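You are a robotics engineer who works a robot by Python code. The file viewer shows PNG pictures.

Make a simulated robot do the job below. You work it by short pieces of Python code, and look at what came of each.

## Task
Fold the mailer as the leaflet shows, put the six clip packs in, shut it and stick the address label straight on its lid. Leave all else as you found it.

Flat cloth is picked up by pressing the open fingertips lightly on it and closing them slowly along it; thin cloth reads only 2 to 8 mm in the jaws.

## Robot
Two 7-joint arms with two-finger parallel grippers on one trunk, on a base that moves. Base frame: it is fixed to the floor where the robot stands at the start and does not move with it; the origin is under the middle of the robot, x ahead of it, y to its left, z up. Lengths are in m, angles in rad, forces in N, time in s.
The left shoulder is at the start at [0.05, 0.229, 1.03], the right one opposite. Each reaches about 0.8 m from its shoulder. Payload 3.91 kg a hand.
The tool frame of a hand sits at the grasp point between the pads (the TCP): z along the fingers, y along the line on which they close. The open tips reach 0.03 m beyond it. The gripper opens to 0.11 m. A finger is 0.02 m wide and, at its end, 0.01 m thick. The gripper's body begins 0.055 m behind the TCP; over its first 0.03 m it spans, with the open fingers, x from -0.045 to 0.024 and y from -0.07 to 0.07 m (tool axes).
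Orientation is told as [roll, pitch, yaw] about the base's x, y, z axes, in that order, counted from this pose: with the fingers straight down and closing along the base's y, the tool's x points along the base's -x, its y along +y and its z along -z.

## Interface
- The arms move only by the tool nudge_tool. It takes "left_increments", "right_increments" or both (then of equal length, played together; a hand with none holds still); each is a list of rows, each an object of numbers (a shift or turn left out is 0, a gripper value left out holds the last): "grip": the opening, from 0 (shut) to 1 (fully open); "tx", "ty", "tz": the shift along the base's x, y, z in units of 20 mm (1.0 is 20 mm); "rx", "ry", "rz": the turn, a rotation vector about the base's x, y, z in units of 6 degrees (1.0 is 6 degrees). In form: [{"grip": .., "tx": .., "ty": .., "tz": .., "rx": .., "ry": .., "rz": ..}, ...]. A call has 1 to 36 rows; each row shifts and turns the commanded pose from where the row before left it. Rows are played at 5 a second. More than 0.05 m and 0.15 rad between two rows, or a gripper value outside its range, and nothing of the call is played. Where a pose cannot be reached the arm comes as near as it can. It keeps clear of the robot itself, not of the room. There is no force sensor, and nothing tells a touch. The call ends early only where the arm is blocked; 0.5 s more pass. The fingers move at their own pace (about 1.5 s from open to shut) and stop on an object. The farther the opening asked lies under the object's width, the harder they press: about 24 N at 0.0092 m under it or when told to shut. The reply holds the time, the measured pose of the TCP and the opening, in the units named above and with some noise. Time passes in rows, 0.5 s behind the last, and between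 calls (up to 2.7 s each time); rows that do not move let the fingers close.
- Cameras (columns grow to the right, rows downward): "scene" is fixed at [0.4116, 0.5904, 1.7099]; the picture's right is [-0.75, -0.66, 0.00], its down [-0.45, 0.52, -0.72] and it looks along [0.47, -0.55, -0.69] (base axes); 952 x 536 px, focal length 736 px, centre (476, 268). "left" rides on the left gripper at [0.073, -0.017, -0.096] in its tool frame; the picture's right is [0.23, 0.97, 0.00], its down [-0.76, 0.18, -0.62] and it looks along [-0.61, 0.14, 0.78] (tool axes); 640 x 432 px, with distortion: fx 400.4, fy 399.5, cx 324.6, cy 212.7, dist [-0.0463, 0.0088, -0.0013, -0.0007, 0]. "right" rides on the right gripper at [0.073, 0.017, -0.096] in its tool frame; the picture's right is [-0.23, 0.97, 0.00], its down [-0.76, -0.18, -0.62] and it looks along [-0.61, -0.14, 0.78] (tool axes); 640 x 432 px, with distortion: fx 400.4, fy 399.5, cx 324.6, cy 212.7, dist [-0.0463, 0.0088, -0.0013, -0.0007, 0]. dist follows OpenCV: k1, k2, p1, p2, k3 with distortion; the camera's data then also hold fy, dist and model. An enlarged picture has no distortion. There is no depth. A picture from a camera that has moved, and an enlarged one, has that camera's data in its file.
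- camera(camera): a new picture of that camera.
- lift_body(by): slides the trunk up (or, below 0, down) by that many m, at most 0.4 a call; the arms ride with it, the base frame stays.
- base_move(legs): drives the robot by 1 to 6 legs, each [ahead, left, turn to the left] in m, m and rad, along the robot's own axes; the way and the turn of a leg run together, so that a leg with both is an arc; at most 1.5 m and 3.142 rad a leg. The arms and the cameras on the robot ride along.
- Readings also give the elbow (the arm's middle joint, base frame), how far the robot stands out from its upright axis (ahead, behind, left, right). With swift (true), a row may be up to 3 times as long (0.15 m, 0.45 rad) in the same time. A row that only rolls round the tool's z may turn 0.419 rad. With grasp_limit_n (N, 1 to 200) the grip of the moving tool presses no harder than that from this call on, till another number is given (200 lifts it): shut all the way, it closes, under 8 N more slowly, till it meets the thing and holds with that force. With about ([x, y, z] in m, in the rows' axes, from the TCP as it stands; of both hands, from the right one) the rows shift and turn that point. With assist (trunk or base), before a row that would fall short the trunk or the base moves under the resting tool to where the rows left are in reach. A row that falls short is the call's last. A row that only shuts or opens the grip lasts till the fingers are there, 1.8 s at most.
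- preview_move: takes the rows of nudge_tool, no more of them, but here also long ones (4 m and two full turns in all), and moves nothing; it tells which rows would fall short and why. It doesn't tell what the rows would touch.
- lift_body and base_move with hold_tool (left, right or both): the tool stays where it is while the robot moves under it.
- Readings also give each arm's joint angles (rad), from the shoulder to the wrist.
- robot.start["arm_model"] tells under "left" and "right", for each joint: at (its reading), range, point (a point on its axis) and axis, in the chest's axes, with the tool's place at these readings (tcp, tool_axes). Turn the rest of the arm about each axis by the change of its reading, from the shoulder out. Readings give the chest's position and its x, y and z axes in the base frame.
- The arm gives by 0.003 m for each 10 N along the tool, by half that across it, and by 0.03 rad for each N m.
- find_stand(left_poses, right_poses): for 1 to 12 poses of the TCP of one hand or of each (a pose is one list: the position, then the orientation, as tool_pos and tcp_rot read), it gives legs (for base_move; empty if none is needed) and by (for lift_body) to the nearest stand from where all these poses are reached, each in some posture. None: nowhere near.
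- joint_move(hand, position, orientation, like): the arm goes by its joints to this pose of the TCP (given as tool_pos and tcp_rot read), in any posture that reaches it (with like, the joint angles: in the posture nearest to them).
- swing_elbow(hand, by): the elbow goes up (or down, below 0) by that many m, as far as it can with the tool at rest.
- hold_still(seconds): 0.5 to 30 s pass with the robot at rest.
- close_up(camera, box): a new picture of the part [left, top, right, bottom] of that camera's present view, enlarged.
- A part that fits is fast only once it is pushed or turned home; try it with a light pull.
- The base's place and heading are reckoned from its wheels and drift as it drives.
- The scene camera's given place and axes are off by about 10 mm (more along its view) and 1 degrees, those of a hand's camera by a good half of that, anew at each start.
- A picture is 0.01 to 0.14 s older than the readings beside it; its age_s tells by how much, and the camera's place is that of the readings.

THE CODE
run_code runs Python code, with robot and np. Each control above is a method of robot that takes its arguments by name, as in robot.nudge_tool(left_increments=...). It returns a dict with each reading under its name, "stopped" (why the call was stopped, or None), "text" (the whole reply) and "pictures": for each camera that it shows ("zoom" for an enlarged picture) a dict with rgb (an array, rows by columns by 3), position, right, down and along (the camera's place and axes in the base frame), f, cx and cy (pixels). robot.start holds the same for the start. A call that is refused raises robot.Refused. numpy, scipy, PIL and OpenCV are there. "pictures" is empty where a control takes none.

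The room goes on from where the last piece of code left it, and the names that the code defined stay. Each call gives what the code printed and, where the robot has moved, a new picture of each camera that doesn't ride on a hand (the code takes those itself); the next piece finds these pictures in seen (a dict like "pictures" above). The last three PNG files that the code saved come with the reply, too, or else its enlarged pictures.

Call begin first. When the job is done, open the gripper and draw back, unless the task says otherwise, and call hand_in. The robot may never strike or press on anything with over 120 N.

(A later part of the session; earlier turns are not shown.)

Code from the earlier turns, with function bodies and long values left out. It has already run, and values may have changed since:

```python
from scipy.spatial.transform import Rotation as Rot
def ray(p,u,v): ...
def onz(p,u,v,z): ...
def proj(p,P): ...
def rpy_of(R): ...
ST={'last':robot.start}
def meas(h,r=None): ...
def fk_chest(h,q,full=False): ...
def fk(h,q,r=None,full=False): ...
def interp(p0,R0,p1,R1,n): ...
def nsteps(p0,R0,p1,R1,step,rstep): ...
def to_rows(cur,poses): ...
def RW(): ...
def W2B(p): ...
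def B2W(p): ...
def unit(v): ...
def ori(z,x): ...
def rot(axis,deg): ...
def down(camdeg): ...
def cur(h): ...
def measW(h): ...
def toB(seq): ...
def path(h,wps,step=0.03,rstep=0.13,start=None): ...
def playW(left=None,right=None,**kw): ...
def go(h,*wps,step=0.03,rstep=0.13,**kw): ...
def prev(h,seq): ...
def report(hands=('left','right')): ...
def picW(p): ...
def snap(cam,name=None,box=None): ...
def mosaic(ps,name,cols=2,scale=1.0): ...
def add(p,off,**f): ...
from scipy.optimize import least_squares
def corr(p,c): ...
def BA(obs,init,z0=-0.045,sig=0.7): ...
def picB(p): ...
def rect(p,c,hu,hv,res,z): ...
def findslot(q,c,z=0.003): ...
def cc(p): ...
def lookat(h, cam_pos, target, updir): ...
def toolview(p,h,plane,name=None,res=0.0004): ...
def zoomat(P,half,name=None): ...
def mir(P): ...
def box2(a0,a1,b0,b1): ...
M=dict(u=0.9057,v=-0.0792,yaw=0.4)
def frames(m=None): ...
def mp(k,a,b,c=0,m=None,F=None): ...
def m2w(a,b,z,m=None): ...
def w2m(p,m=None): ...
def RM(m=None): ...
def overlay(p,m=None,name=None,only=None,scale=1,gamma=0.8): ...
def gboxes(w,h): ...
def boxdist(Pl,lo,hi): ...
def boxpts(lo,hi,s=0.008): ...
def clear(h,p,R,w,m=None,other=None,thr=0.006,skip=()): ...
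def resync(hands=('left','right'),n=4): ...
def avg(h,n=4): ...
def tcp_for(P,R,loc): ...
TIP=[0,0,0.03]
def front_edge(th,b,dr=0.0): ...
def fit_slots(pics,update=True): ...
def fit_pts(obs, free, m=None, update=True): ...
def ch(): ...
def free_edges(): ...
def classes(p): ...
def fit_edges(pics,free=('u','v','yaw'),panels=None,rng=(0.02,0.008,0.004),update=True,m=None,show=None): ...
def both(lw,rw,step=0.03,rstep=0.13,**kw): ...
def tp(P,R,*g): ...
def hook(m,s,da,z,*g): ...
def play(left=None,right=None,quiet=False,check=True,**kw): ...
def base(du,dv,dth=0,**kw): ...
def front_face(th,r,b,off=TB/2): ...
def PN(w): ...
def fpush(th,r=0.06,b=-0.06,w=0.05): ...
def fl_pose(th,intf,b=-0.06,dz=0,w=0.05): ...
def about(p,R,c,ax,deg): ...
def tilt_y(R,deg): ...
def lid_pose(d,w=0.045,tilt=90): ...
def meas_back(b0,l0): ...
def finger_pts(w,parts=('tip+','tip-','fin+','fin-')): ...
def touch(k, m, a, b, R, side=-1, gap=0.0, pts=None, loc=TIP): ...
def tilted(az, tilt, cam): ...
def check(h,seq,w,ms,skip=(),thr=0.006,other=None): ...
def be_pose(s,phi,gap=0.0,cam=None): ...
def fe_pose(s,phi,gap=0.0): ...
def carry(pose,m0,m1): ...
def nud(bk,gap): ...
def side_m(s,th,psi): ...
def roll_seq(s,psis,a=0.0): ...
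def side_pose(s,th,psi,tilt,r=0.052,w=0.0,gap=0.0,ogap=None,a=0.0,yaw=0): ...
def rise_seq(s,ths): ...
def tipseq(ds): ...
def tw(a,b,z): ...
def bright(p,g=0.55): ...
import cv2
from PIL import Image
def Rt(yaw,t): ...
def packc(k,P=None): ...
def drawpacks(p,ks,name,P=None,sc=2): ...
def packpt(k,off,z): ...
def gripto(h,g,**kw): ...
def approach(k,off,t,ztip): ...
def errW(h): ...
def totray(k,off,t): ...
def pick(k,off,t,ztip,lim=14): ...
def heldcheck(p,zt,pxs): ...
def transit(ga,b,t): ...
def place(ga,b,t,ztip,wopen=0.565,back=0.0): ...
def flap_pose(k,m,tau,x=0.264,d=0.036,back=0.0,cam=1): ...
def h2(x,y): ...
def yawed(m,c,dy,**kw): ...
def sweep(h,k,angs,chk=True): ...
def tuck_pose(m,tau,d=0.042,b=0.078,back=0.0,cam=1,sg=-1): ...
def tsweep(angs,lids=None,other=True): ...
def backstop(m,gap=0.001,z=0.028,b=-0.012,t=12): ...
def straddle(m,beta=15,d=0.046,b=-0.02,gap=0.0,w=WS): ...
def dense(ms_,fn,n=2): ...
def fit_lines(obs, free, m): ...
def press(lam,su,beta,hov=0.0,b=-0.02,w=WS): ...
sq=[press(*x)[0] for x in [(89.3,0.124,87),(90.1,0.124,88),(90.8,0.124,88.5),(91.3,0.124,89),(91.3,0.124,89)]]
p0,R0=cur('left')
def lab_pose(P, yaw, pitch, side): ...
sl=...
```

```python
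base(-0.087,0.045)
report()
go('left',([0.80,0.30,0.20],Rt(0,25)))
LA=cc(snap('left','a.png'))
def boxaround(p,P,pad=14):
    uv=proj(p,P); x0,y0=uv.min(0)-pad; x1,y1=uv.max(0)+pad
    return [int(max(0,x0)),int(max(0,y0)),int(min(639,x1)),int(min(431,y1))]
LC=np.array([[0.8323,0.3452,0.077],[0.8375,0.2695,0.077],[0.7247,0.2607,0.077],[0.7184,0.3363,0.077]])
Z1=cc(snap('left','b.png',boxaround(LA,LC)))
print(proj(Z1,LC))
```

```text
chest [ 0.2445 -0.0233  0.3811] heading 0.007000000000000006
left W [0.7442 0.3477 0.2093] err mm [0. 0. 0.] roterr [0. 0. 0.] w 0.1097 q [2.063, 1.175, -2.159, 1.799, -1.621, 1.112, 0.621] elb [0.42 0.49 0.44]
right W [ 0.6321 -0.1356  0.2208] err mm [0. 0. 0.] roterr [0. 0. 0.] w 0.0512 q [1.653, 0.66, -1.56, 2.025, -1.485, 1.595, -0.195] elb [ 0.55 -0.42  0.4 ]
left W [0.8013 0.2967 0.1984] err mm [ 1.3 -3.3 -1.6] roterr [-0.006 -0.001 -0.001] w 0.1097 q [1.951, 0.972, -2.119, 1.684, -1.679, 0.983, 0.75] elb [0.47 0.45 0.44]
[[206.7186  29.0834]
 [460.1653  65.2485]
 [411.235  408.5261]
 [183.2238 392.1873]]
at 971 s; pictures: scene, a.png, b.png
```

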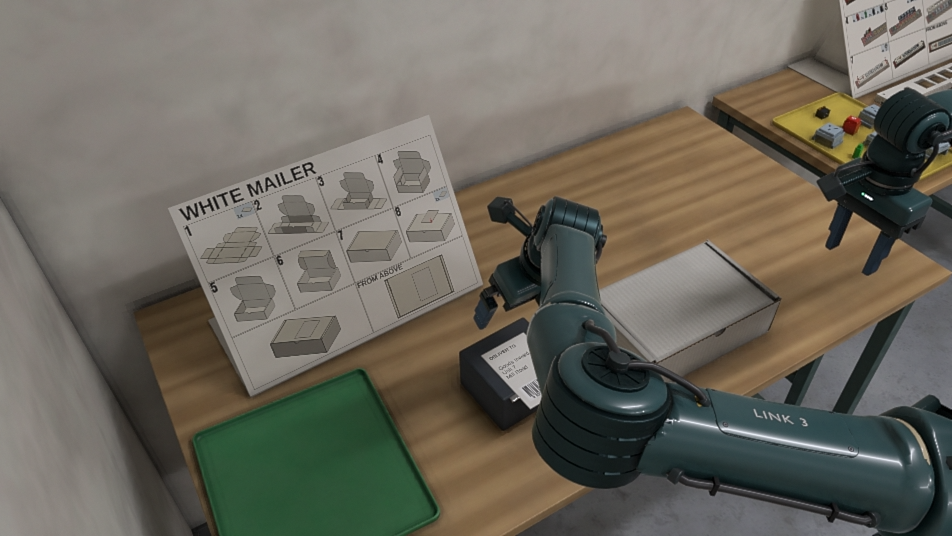

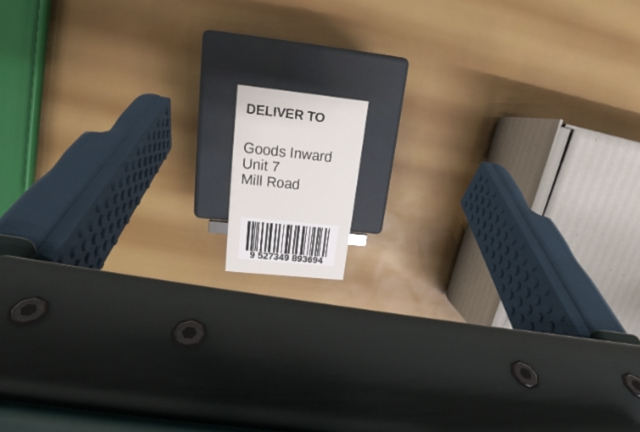

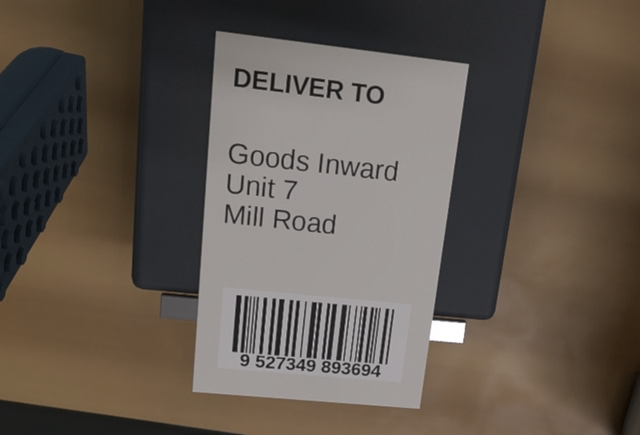

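```python
LZ1=(Z1,[(215.5,30.7),(468.5,64.3),(419.5,408.3),(192.5,391.5)])
c1=np.array([onz(Z1,x,y,0.077) for x,y in LZ1[1]]); print(np.round(c1,4))
go('left',([0.77,0.16,0.26],Rt(0,25)),([0.765,0.02,0.27],Rt(0,28)))
robot.hold_still(seconds=1)
BA=cc(snap('left')); overlay(BA,M,'a.png',scale=2,only=['lid','stL','stR','front','outL','outR'])
```

```text
[[0.8324 0.3427 0.077 ]
 [0.8383 0.267  0.077 ]
 [0.7252 0.2579 0.077 ]
 [0.7191 0.3334 0.077 ]]
left W [0.7646 0.019  0.2712] err mm [-0.4 -1.   1.2] roterr [ 0.    -0.002  0.001] w 0.1097 q [2.039, 0.326, -1.957, 1.716, -1.653, 1.183, 1.407] elb [0.56 0.29 0.51]
at 975 s; pictures: scene, a.png
```

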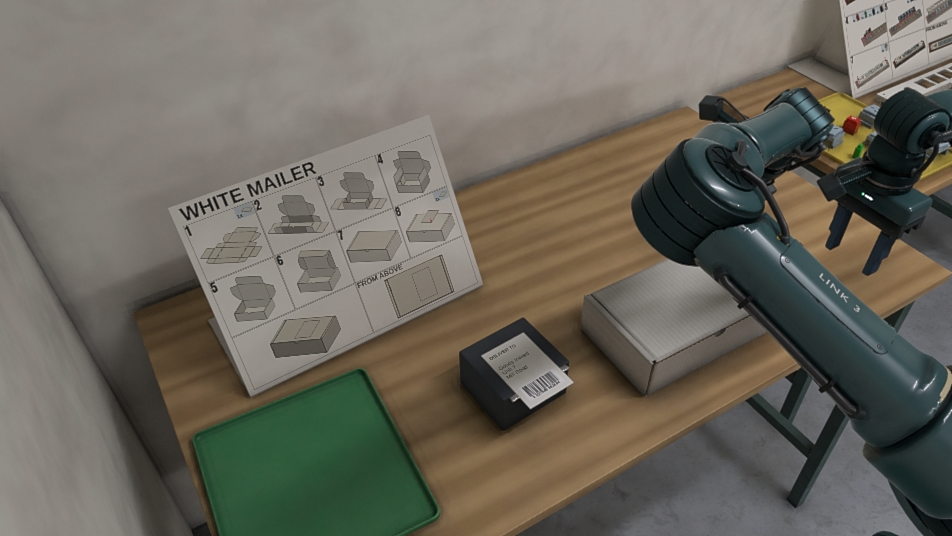

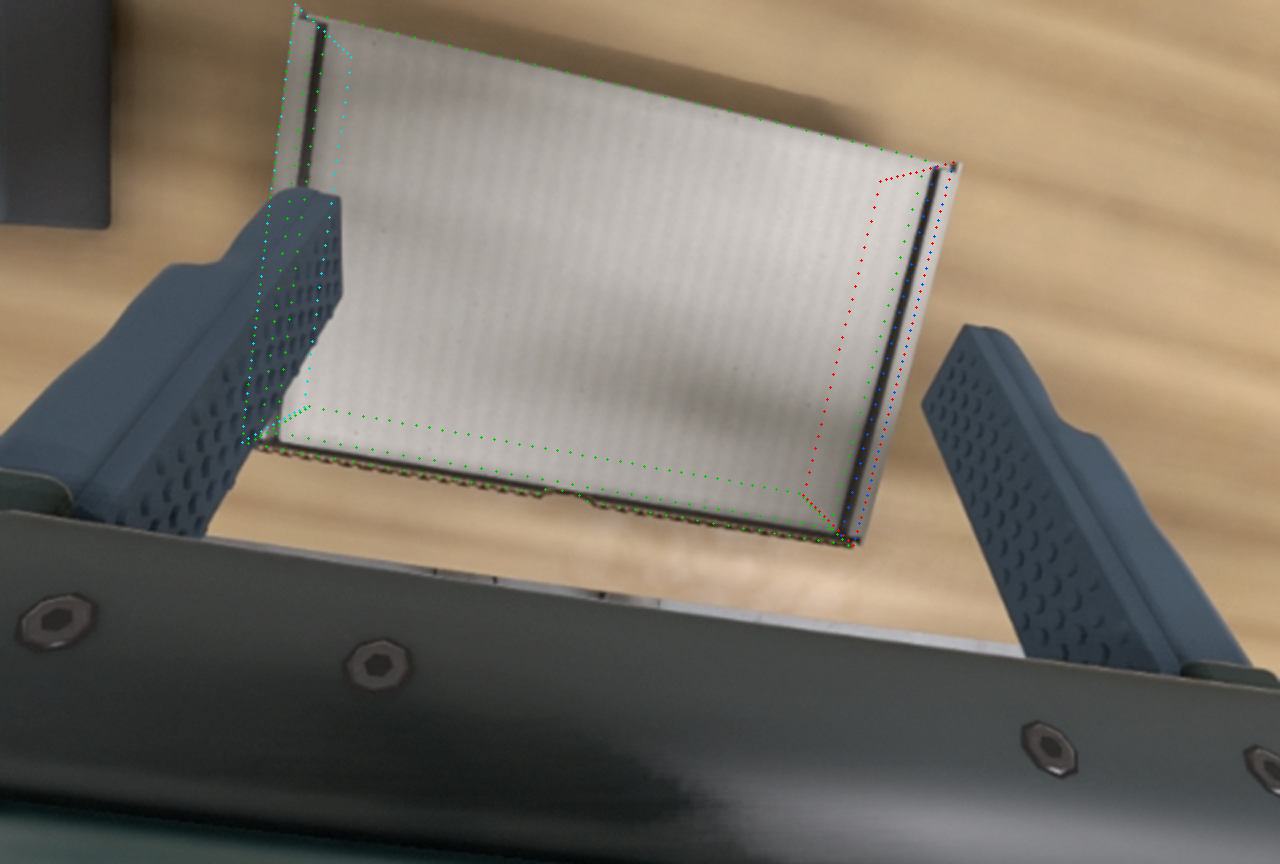

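```python
for px in [(296,5),(963,165),(861,545)]: print(np.round(onz(BA,*h2(*px),0.0783),4))
lidc=np.array([onz(BA,*h2(*px),z_) for px,z_ in [((328,23),0.077),((931,167),0.077),((839,535),0.075),((279,440),0.075)]]); print(np.round(lidc,4),lidc.mean(0))
e1=(lidc[0]-lidc[3]+lidc[1]-lidc[2]); e2=(lidc[0]-lidc[1]+lidc[3]-lidc[2])
print('yaw',np.degrees(np.arctan2(e1[1],e1[0])),np.degrees(np.arctan2(-e2[0],e2[1])),np.linalg.norm(e1)/2,np.linalg.norm(e2)/2)
e1=c1[0]-c1[3]+c1[1]-c1[2]; e2=c1[0]-c1[1]+c1[3]-c1[2]
print('label',c1.mean(0),np.degrees(np.arctan2(e1[1],e1[0])),np.degrees(np.arctan2(-e2[0],e2[1])),np.linalg.norm(e1)/2,np.linalg.norm(e2)/2)
for side in [1,-1]:
    g=lab_pose([0.738,0.297,0.077],4.6,0,side); pre=lab_pose([0.69,0.293,0.077],4.6,0,side); hi=lab_pose([0.70,0.295,0.15],4.6,25,side)
    mid=lab_pose([0.76,0.25,0.21],4.4,60,side)
    sl=path('left',[mid,hi,pre,g,lab_pose([0.73,0.30,0.13],4.4,0,side),lab_pose([0.73,0.0,0.13],0,8,side),lab_pose([0.73,0.0,0.09],0,8,side),lab_pose([0.68,0.0,0.095],0,8,side)],step=0.05,rstep=0.3)
    print(side,len(sl),prev('left',sl))
```

```text
[0.8537 0.1447 0.0783]
[ 0.8514 -0.1092  0.0783]
[ 0.6919 -0.1066  0.0783]
[[ 0.8503  0.1336  0.077 ]
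 [ 0.8481 -0.097   0.077 ]
 [ 0.6939 -0.0973  0.075 ]
 [ 0.6958  0.1337  0.075 ]] [0.772  0.0183 0.076 ]
yaw 0.03154185028653515 -0.5156269437338924 0.15442701720796395 0.2308026399492498
label [0.7788 0.3003 0.077 ] 4.647023760413954 4.551432239799629 0.1135288167994586 0.07578447128973449
1 23 left hand would fall short: row 9, 10, 11, 12, 13, 14, 15, 16, 17, 18, 19, 20, 21, 22, 23 (row 9: joint 5, 7 at its end (1 is at the shoulder); short by 0.03 m and 0.157 rad; another posture of the arm reaches the last pose; with assist the robot looks for a place from which the rows are in reach)
-1 23 left hand would fall short: row 9, 10, 11, 12, 13, 14, 15, 16, 17, 18, 19, 20, 21, 22, 23 (row 9: joint 5 at its end (1 is at the shoulder); short by 0.031 m and 0.175 rad; another posture of the arm reaches the last pose; with assist the robot looks for a place from which the rows are in reach)
at 975 s; pictures: scene
```

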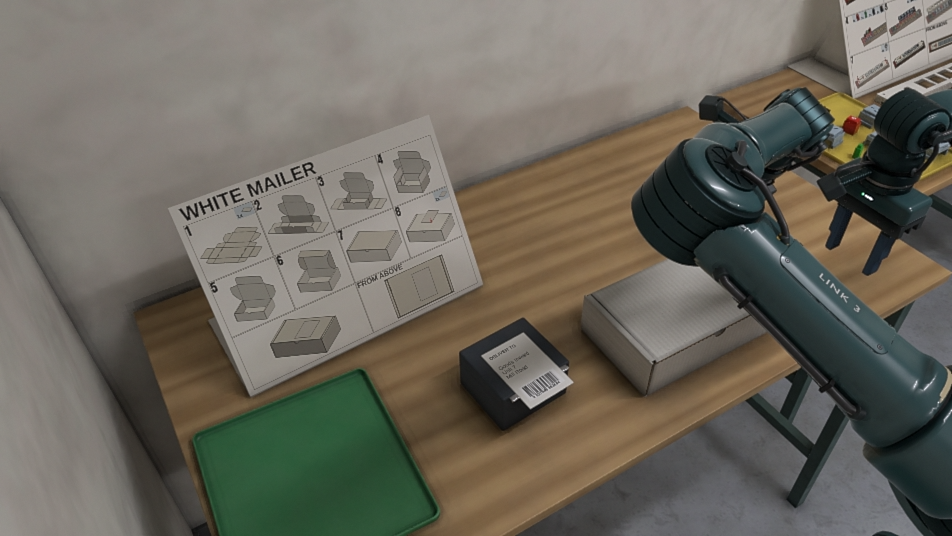

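```python
M.update(u=0.7728,v=0.0182,yaw=-0.45)
AM=robot.start['arm_model']
print({k:(v if k!='range' else 0) for k,v in AM['left'].items()})
print([k for k in ST['last'].keys()])
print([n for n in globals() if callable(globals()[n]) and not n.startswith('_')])
```

```text
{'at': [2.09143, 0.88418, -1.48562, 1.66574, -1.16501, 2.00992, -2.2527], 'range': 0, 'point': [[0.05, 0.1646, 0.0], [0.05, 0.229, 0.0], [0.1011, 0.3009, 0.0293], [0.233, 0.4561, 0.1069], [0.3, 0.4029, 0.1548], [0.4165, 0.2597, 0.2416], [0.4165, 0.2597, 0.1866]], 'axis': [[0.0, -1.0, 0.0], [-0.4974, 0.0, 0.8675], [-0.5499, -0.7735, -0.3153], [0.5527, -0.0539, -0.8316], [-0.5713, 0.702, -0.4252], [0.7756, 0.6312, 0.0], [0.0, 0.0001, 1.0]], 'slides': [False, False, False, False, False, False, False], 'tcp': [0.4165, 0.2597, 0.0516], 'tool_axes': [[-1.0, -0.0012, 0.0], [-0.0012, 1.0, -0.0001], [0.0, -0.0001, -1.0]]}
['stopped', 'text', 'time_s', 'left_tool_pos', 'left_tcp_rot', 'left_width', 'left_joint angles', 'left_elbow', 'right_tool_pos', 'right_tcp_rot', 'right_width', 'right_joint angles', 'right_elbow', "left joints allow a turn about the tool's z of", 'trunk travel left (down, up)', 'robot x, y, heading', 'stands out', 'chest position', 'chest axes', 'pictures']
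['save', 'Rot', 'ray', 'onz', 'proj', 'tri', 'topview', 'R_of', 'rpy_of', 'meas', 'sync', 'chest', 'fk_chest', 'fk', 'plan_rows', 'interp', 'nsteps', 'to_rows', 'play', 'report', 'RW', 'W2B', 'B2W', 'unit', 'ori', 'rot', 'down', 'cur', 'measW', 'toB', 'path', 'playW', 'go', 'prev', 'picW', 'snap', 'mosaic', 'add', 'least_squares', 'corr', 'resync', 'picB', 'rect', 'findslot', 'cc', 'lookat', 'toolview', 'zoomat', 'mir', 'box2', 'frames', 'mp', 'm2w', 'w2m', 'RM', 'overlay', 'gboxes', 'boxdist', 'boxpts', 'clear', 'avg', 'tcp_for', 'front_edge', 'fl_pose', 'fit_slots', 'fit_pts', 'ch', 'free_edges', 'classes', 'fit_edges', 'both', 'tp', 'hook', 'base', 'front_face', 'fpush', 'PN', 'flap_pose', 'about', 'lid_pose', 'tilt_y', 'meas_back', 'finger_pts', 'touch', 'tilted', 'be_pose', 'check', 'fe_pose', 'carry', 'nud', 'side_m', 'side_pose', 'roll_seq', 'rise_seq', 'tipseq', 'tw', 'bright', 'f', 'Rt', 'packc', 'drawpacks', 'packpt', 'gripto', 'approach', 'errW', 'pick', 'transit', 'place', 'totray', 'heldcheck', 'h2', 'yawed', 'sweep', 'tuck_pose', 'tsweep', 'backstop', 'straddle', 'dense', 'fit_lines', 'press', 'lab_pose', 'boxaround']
at 975 s; pictures: none, as the robot has not moved
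```

```python
print(fk('left',ST['last']['left_joint angles']),meas('left'))
```

```text
(array([ 0.7331, -0.219 ,  1.0712]), array([[ 0.839 , -0.3088,  0.448 ],
       [-0.2721, -0.9512, -0.1459],
       [ 0.4712,  0.0006, -0.882 ]])) (array([ 0.7329, -0.2188,  1.0707]), array([[ 0.8389, -0.3085,  0.4485],
       [-0.272 , -0.9512, -0.1454],
       [ 0.4715,  0.    , -0.8819]]))
at 975 s; pictures: none, as the robot has not moved
```

```python
def ik(h,pose,q0,wreg=0.003):
    pB,RB=toB([pose])[0][:2]; rg=np.array(AM[h]['range']); q0=np.clip(q0,rg[:,0]+0.02,rg[:,1]-0.02)
    def res(q):
        P,R=fk(h,q); return np.r_[(P-pB)*5,Rot.from_matrix(R@RB.T).as_rotvec(),wreg*(q-q0)]
    s=least_squares(res,q0,bounds=(rg[:,0]+0.01,rg[:,1]-0.01),max_nfev=60)
    return s.x,np.linalg.norm(res(s.x)[:6])
rg=np.array(AM['left']['range']); rs=np.random.RandomState(0)
for side in [1,-1]:
    key=[lab_pose([0.70,0.29,0.20],4.6,0,side),lab_pose([0.69,0.293,0.077],4.6,0,side),lab_pose([0.738,0.297,0.077],4.6,0,side),lab_pose([0.73,0.15,0.13],2,4,side),lab_pose([0.73,0.0,0.09],0,8,side),lab_pose([0.68,0.0,0.095],0,8,side)]
    out=[]
    for i in range(25):
        q=rs.uniform(rg[:,0],rg[:,1]); qs=[]; ok=True
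        for k in key:
            q,e=ik('left',k,q); qs.append(q)
            if e>0.01: ok=False; break
        if ok:
            qs=np.array(qs); mg=np.minimum(qs-rg[:,0],rg[:,1]-qs).min(); out.append((mg,qs))
    out.sort(key=lambda x:-x[0])
    for mg,qs in out[:4]:
        print(side,round(mg,2),np.round(qs[0],2),np.round(qs[2],2),np.round(qs[4],2),np.round(B2W(fk('left',qs[2],full=True)[2][3]),2))
```

```text
1 0.15 [ 0.47  1.38 -1.22  2.36 -0.84 -1.17  0.39] [ 0.42  1.11 -1.31  1.91 -1.08 -1.11  0.6 ] [ 0.55  0.35 -1.41  1.86 -0.83 -1.41 -0.05] [0.36 0.48 0.24]
1 0.15 [ 0.39  1.37 -1.13  2.36 -0.84 -1.16  0.37] [ 0.36  1.1  -1.22  1.91 -1.1  -1.08  0.59] [ 0.5   0.34 -1.36  1.86 -0.86 -1.37 -0.08] [0.35 0.47 0.24]
1 0.15 [ 0.41  1.38 -1.16  2.36 -0.84 -1.16  0.38] [ 0.38  1.1  -1.25  1.91 -1.09 -1.09  0.59] [ 0.52  0.34 -1.38  1.86 -0.85 -1.39 -0.07] [0.36 0.47 0.24]
1 0.05 [-0.41  0.5   0.06  2.36 -0.45 -0.5  -0.68] [-0.31  0.18  0.1   1.91 -0.56 -0.05 -0.81] [-0.3  -0.36 -0.43  1.86 -1.25 -0.38 -0.76] [0.22 0.26 0.09]
-1 0.15 [ 0.12  1.34 -0.83  2.36  2.3   1.11  0.32] [ 0.15  1.05 -0.96  1.91  2.    0.98  0.53] [ 0.36  0.3  -1.2   1.86  2.2   1.26 -0.18] [0.33 0.47 0.22]
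-1 0.15 [ 0.51  1.38 -1.26  2.36  2.31  1.18  0.39] [ 0.46  1.11 -1.35  1.91  2.07  1.12  0.61] [ 0.57  0.35 -1.44  1.85  2.33  1.43 -0.03] [0.36 0.48 0.24]
-1 0.15 [ 0.32  1.37 -1.05  2.36  2.3   1.15  0.36] [ 0.3   1.09 -1.15  1.91  2.03  1.06  0.57] [ 0.46  0.33 -1.32  1.85  2.26  1.34 -0.11] [0.35 0.47 0.23]
-1 0.15 [ 0.7   1.39 -1.46  2.36  2.31  1.21  0.42] [ 0.61  1.12 -1.54  1.91  2.1   1.19  0.65] [ 0.68  0.36 -1.56  1.85  2.4   1.5   0.04] [0.38 0.48 0.26]
at 975 s; pictures: none, as the robot has not moved
```

```python
go('right',([0.66,-0.25,0.24],down(90)))
go('left',([0.72,0.28,0.28],Rt(0,40),0.25))
tgt=lab_pose([0.75,0.30,0.24],4.6,0,1)
qt,e=ik('left',tgt,np.array([0.55,1.35,-1.25,2.3,-0.84,-1.17,0.39])); print(np.round(qt,2),e)
q0=np.array(ST['last']['left_joint angles'])
for t in np.linspace(0,1,9):
    P,R,pts,_=fk('left',q0*(1-t)+qt*t,full=True); print(np.round(B2W(P+R@TIP),3),np.round(B2W(P+R@[0.08,-0.017,-0.11]),3),np.round(B2W(pts[3]),2))
```

```text
right W [ 0.6607 -0.2476  0.2403] err mm [0.7 2.4 0.3] roterr [0.007 0.    0.006] w 0.0512 q [1.663, 0.965, -1.52, 1.986, -1.468, 1.66, -0.545] elb [ 0.49 -0.49  0.4 ]
left W [0.7229 0.2793 0.2791] err mm [ 2.9 -0.7 -0.9] roterr [ 0.005 -0.001 -0.002] w 0.0621 q [2.215, 1.243, -2.142, 2.18, -1.974, 1.084, 1.037] elb [0.39 0.5  0.44]
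[ 0.67  1.37 -1.18  2.3  -0.61 -1.05  0.29] 6.316244530005516e-06
[0.742 0.279 0.255] [0.714 0.296 0.414] [0.39 0.49 0.44]
[0.726 0.202 0.231] [0.713 0.266 0.379] [0.4  0.5  0.42]
[0.709 0.14  0.234] [0.707 0.246 0.357] [0.4 0.5 0.4]
[0.702 0.103 0.257] [0.701 0.241 0.342] [0.4  0.5  0.38]
[0.709 0.096 0.284] [0.695 0.252 0.327] [0.39 0.5  0.37]
[0.727 0.118 0.303] [0.686 0.275 0.308] [0.38 0.5  0.35]
[0.747 0.165 0.303] [0.67  0.306 0.283] [0.37 0.5  0.34]
[0.759 0.228 0.28 ] [0.643 0.339 0.252] [0.36 0.5  0.33]
[0.75 0.3  0.24] [0.604 0.369 0.223] [0.35 0.51 0.32]
at 979 s; pictures: scene
```

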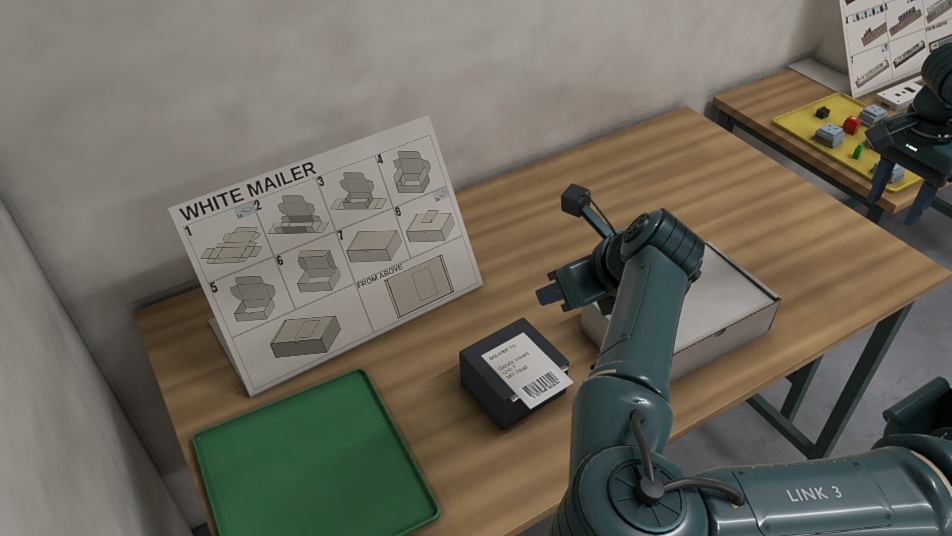

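```python
pB,RB=toB([tgt])[0][:2]
r=robot.joint_move(hand='left',position=[float(x) for x in pB],orientation=[float(x) for x in rpy_of(RB)],like=[float(x) for x in qt]); ST['last']=r
print(r['stopped'])
resync(('left',),3); report(['left'])
print(cur('left')[0]-tgt[0])
LY=4.6
near=(c1[2]+c1[3])/2; dirL=rot([0,0,1],LY)@[1,0,0]
pre=lab_pose(near-0.025*dirL,LY,0,1)
sl=path('left',[lab_pose([0.72,0.297,0.19],LY,0,1),lab_pose(near-0.03*dirL+[0,0,0.04],LY,0,1),pre+(0.25,)],step=0.025)
print(prev('left',sl+[lab_pose(near+0.015*dirL,LY,0,1),lab_pose([0.73,0.30,0.13],4.4,0,1),lab_pose([0.73,0.0,0.13],0,8,1),lab_pose([0.73,0.0,0.09],0,8,1),lab_pose([0.68,0.0,0.095],0,8,1)]))
playW(left=sl)
LB=cc(snap('left','a.png'))
```

```text
None
resync left [ -0.3  19.  -41.6]
left W [0.7197 0.299  0.2384] err mm [ 0. -0.  0.] roterr [ 0.  0. -0.] w 0.027 q [0.651, 1.372, -1.161, 2.3, -0.62, -1.045, 0.295] elb [0.35 0.51 0.32]
[-0.0004  0.0014 -0.0016]
every row is in reach
left W [0.6673 0.29   0.0803] err mm [-0.1 -1.2  3.3] roterr [ 0.003  0.005 -0.003] w 0.027 q [0.342, 1.171, -1.328, 2.023, -1.129, -1.199, 0.592] elb [0.34 0.48 0.25]
at 988 s; pictures: scene, a.png
```

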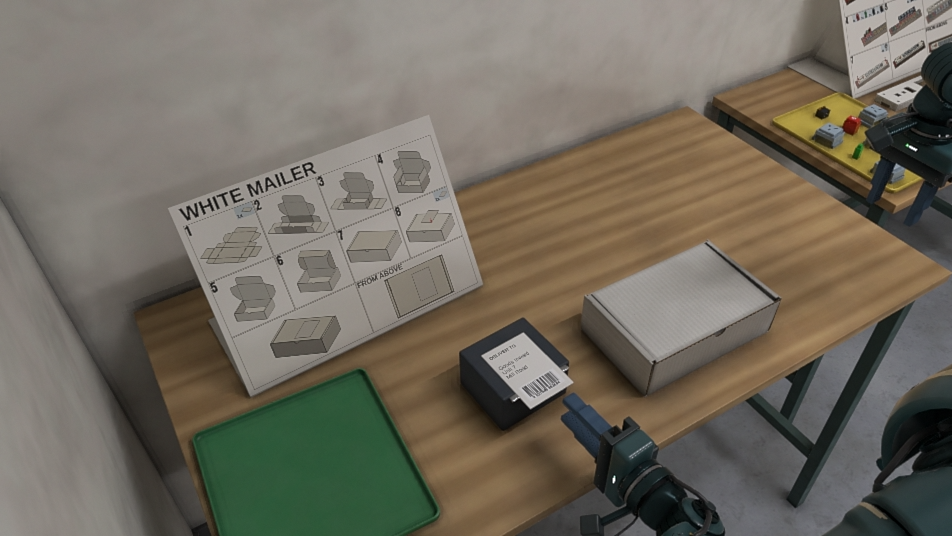

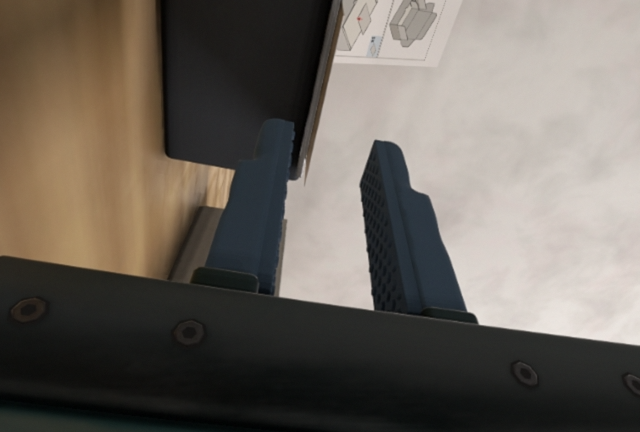

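```python
robot.hold_still(seconds=1)
ZB=cc(snap('left',None,[220,0,420,210]))
im=np.clip(255*(ZB['rgb']/255.)**0.6,0,255).astype(np.uint8); im=cv2.resize(im,None,fx=2,fy=2,interpolation=cv2.INTER_CUBIC)
for P in c1:
    x,y=proj(ZB,P)[0]; cv2.circle(im,(int(2*x+.5),int(2*y+.5)),4,(255,0,0),1); print(x,y)
Image.fromarray(im).save('a.png')
s=cc(snap('scene','c.png',[450,310,610,440]))
```

```text
362.07822596263463 -62.41105378617664
308.08251231309606 193.1658758297114
295.2537605184622 388.9420354767684
378.5557127077517 39.83376627294109
at 989 s; pictures: scene, a.png, c.png
```

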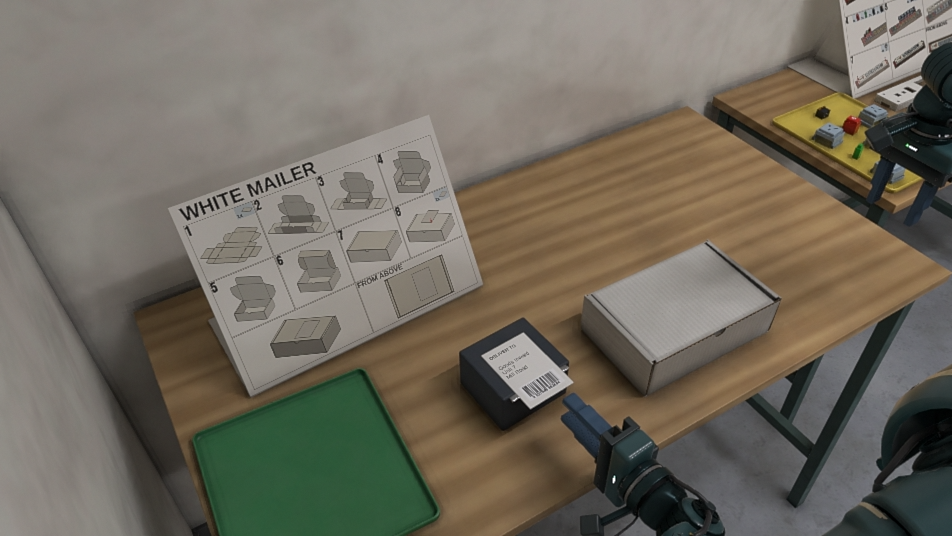

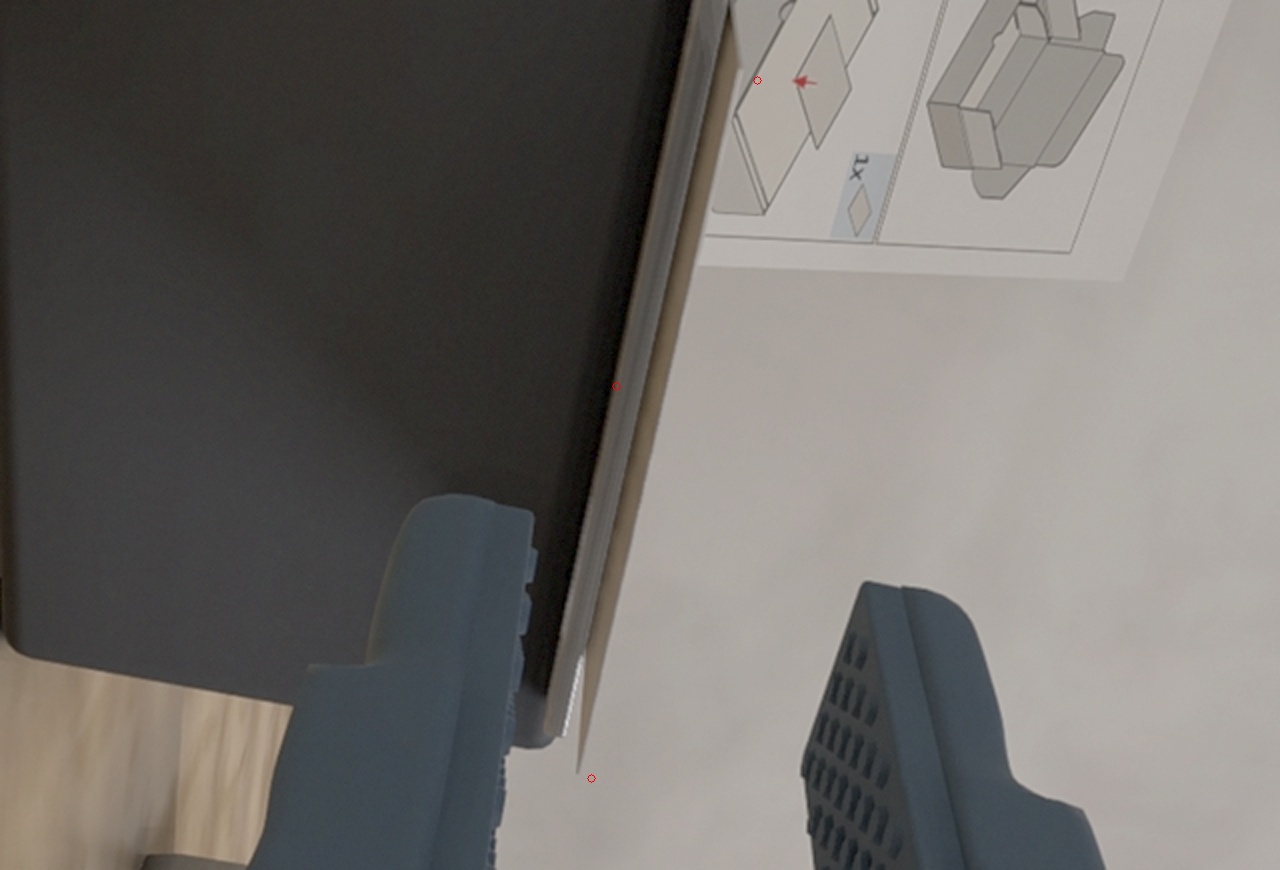

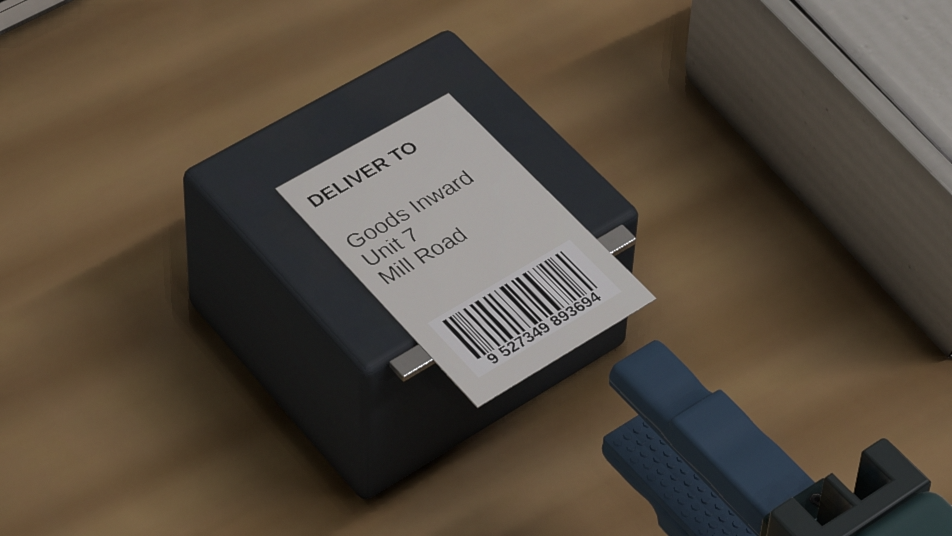

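```python
def tri2(obs):
    A=np.zeros((3,3)); b=np.zeros(3); L=[]
    for p,(x,y) in obs:
        o,d=ray(p,x,y); d=unit(d); Pm=np.eye(3)-np.outer(d,d); A+=Pm; b+=Pm@o; L.append((o,Pm))
    X=np.linalg.solve(A,b); return X,[round(float(np.linalg.norm(Pm@(X-o))*1000),2) for o,Pm in L]
print(tri2([(Z1,LZ1[1][3]),(ZB,h2(741,66))]))
print(tri2([(Z1,LZ1[1][2]),(ZB,h2(578,774))]))
print(tri2([(Z1,(465,343)),(ZB,h2(566,736))]))
for px in [(160,316),(465,343)]: print((onz(Z1,*px,0.075)-near)@rot([0,0,1],LY))
for i,px in enumerate([(276,188),(448,93),(656,299),(478,407)]): print(tri2([(Z1,LZ1[1][i]),(s,px)]))
print(measW('left')[0],cur('left')[0])
```

```text
(array([0.7184, 0.3339, 0.0753]), [0.36, 0.36])
(array([0.7249, 0.2579, 0.0756]), [0.41, 0.41])
(array([0.7505, 0.2478, 0.0752]), [0.63, 0.63])
[ 0.0243  0.0498 -0.002 ]
[ 0.024  -0.0505 -0.002 ]
(array([0.833 , 0.3438, 0.0735]), [0.88, 0.88])
(array([0.839 , 0.2676, 0.074 ]), [1.26, 1.26])
(array([0.7244, 0.2584, 0.074 ]), [1.18, 1.18])
(array([0.7182, 0.3345, 0.0739]), [1.0, 1.0])
[0.6673 0.29   0.0803] [0.6674 0.2912 0.077 ]
at 989 s; pictures: none, as the robot has not moved
```

```python
near=np.array([0.7217,0.2962,0.0750])
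e=np.array([0,-0.0006,0.002])
go('left',lab_pose(near-0.008*dirL-e,LY,0,1),lab_pose(near+0.006*dirL-e,LY,0,1),lab_pose(near+0.0165*dirL-e,LY,0,1),step=0.01)
ST['last']=robot.hold_still(seconds=1)
pm,Rm=measW('left'); print('tip-near',(pm+Rm@TIP-near)@rot([0,0,1],LY))
LB=cc(snap('left','a.png'))
s=cc(snap('scene','c.png',[450,310,610,440]))
```

```text
left W [0.707  0.2953 0.0753] err mm [-1.2 -0.4  2.3] roterr [ 0.003  0.005 -0.003] w 0.027 q [0.403, 1.11, -1.286, 1.913, -1.084, -1.101, 0.595] elb [0.36 0.48 0.24]
tip-near [0.0154 0.0003 0.0003]
at 992 s; pictures: scene, a.png, c.png
```

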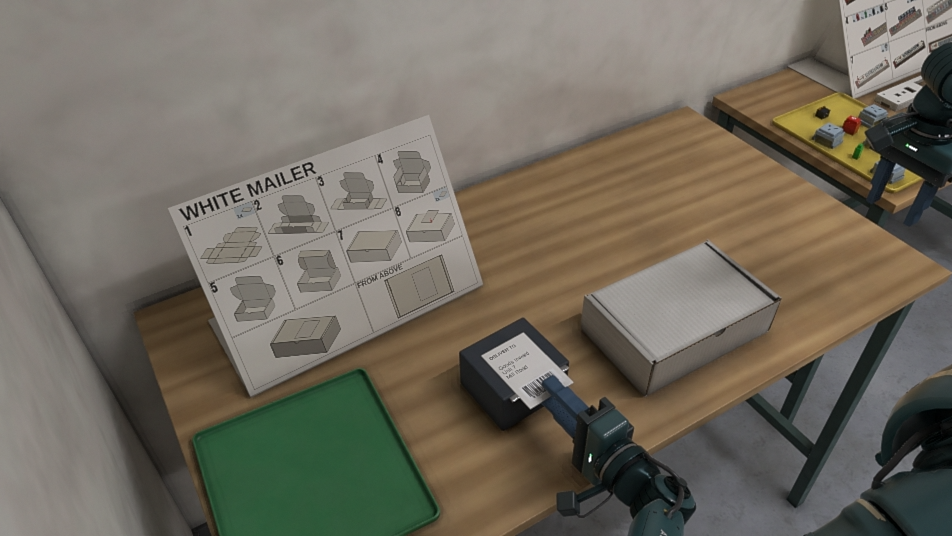

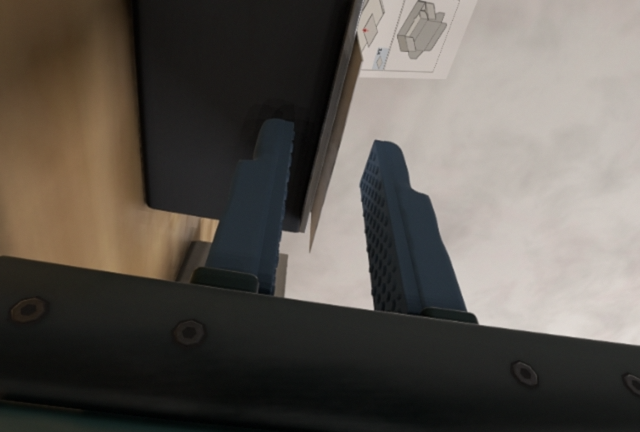

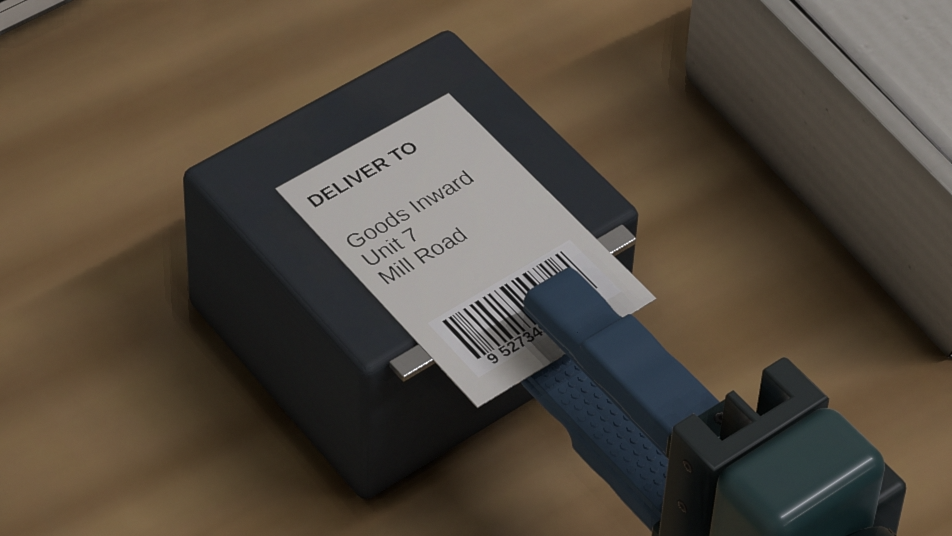

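```python
gripto('left',0.065,grasp_limit_n=20)
ZB=cc(snap('left',None,[250,60,420,270]))
im=np.clip(255*(ZB['rgb']/255.)**0.6,0,255).astype(np.uint8); Image.fromarray(cv2.resize(im,None,fx=2,fy=2,interpolation=cv2.INTER_CUBIC)).save('a.png')
```

```text
left W [0.7071 0.2952 0.0756] err mm [-1.1 -0.5  2.6] roterr [-0.003  0.007  0.004] w 0.0081 q [0.403, 1.108, -1.283, 1.916, -1.073, -1.105, 0.59] elb [0.36 0.48 0.24]
at 993 s; pictures: scene, a.png
```

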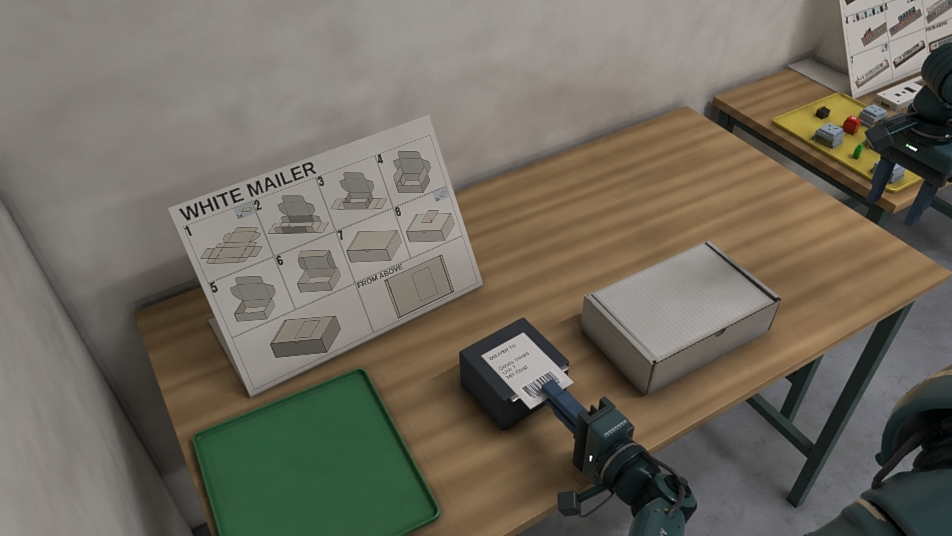

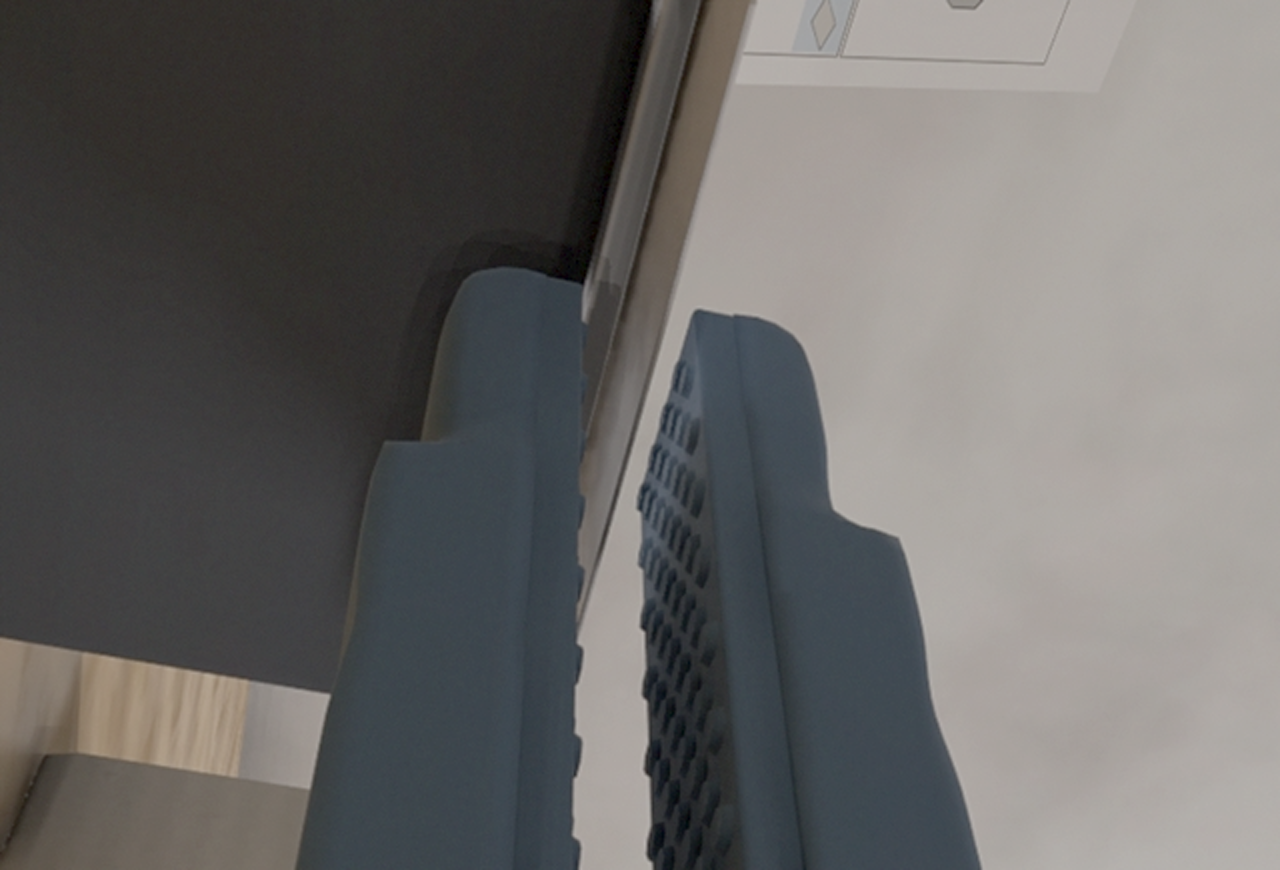

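```python
gripto('left',0.0,grasp_limit_n=20)
p0,R0=cur('left')
go('left',(p0+[0,0,0.002],R0),(p0+[-0.001,0,0.005],R0),(p0+[-0.002,0,0.009],R0),(p0+[-0.004,0,0.015],R0),step=0.01)
LB=cc(snap('left','a.png'))
s=cc(snap('scene','c.png',[450,300,610,440]))
```

```text
left W [0.7071 0.2952 0.0756] err mm [-1.1 -0.5  2.6] roterr [-0.002  0.004  0.004] w 0.0008 q [0.403, 1.107, -1.283, 1.913, -1.079, -1.107, 0.593] elb [0.36 0.47 0.24]
left W [0.7048 0.2953 0.089 ] err mm [ 0.6 -0.4  1. ] roterr [-0.002  0.009  0.004] w 0.0002 q [0.403, 1.141, -1.272, 1.969, -1.049, -1.108, 0.564] elb [0.35 0.48 0.25]
at 1000 s; pictures: scene, a.png, c.png
```

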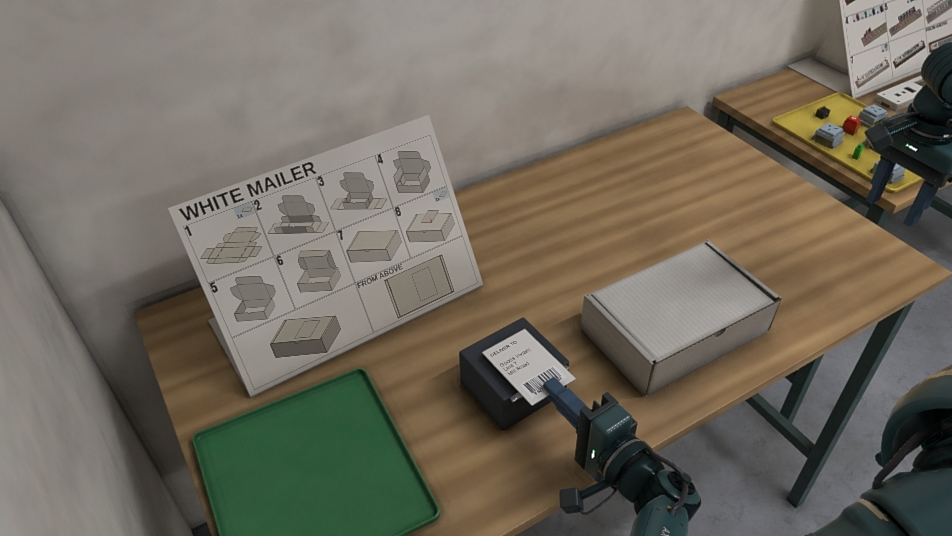

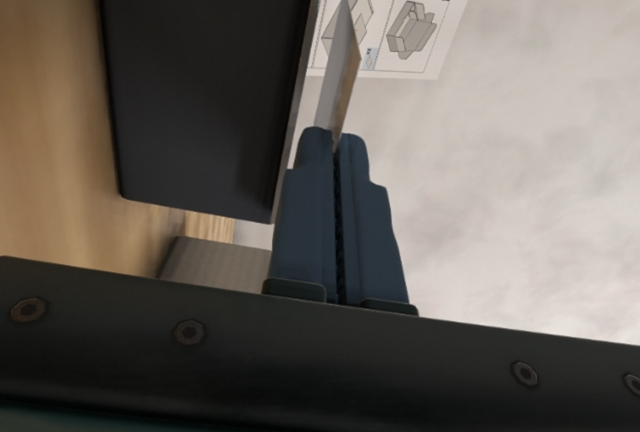

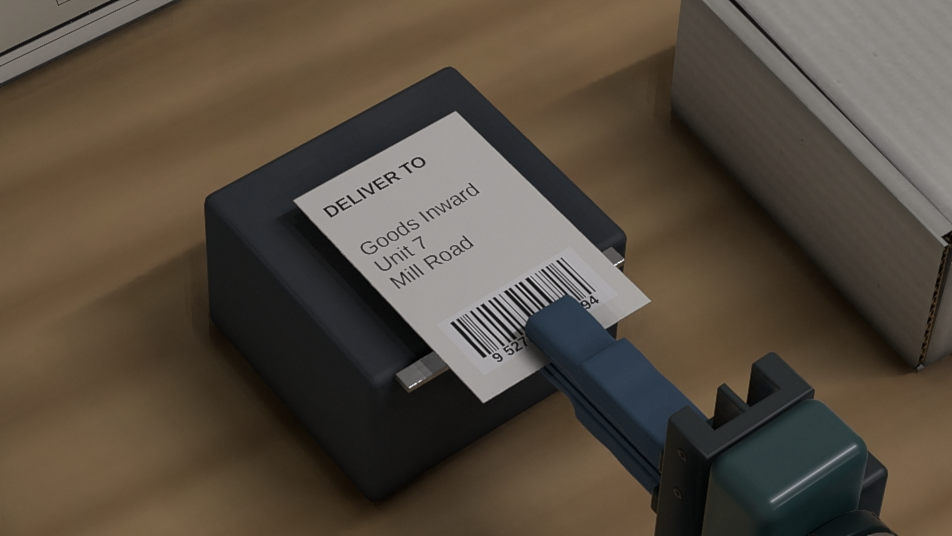

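```python
LOFF=np.array([0,0,0.0]); LYAW=0.0
def lab_target(pitch,h,da=0,db=0,dyaw=0):
    # far edge of the label h above the lid at its target place
    far=m2w(0.057+da,-0.020+db,0.0767+h); yaw=M['yaw']+dyaw
    d=rot([0,0,1],yaw)@rot([0,1,0],pitch)@[1,0,0]
    return lab_pose(far-0.0986*d,yaw,pitch,1)
EL=np.array([0,-0.0005,0.002])
def off(pose,e): return (pose[0]-e,)+tuple(pose[1:])
p0,R0=cur('left')
sl=path('left',[(p0+[-0.005,0,0.045],R0),lab_pose([0.725,0.15,0.135],2,4,1),off(lab_target(8,0.04),EL),off(lab_target(8,0.02),EL)],step=0.02)
check('left',sl,0.001,[M]*len(sl),thr=0.012); print(prev('left',sl))
playW(left=sl)
RP=RM()@Rt(0,22)
hov=tp(m2w(0.03,-0.02,0.19),RP,0.9)
sr=path('right',[([0.72,-0.16,0.24],RM()@Rt(40,10)),hov],step=0.03)
check('right',sr,0.1,[M]*len(sr),thr=0.012,other=cur('left')+(0.001,)); print(prev('right',sr))
playW(right=sr)
ST['last']=robot.hold_still(seconds=1)
PR=cc(snap('right','b.png')); PL=cc(snap('left','a.png'))
```

```text
every row is in reach
left W [ 0.7039 -0.0016  0.1143] err mm [ 1.6 -0.8  1.7] roterr [-0.001  0.006  0.001] w 0.0002 q [0.562, 0.349, -1.379, 1.908, -0.785, -1.415, -0.117] elb [0.45 0.3  0.13]
every row is in reach
right W [ 0.7924 -0.      0.216 ] err mm [ 1.   1.9 -1.8] roterr [-0.006 -0.002  0.   ] w 0.0986 q [1.646, 0.145, -1.623, 1.388, -1.859, 1.431, 1.281] elb [ 0.6  -0.28  0.4 ]
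at 1008 s; pictures: scene, b.png, a.png
```

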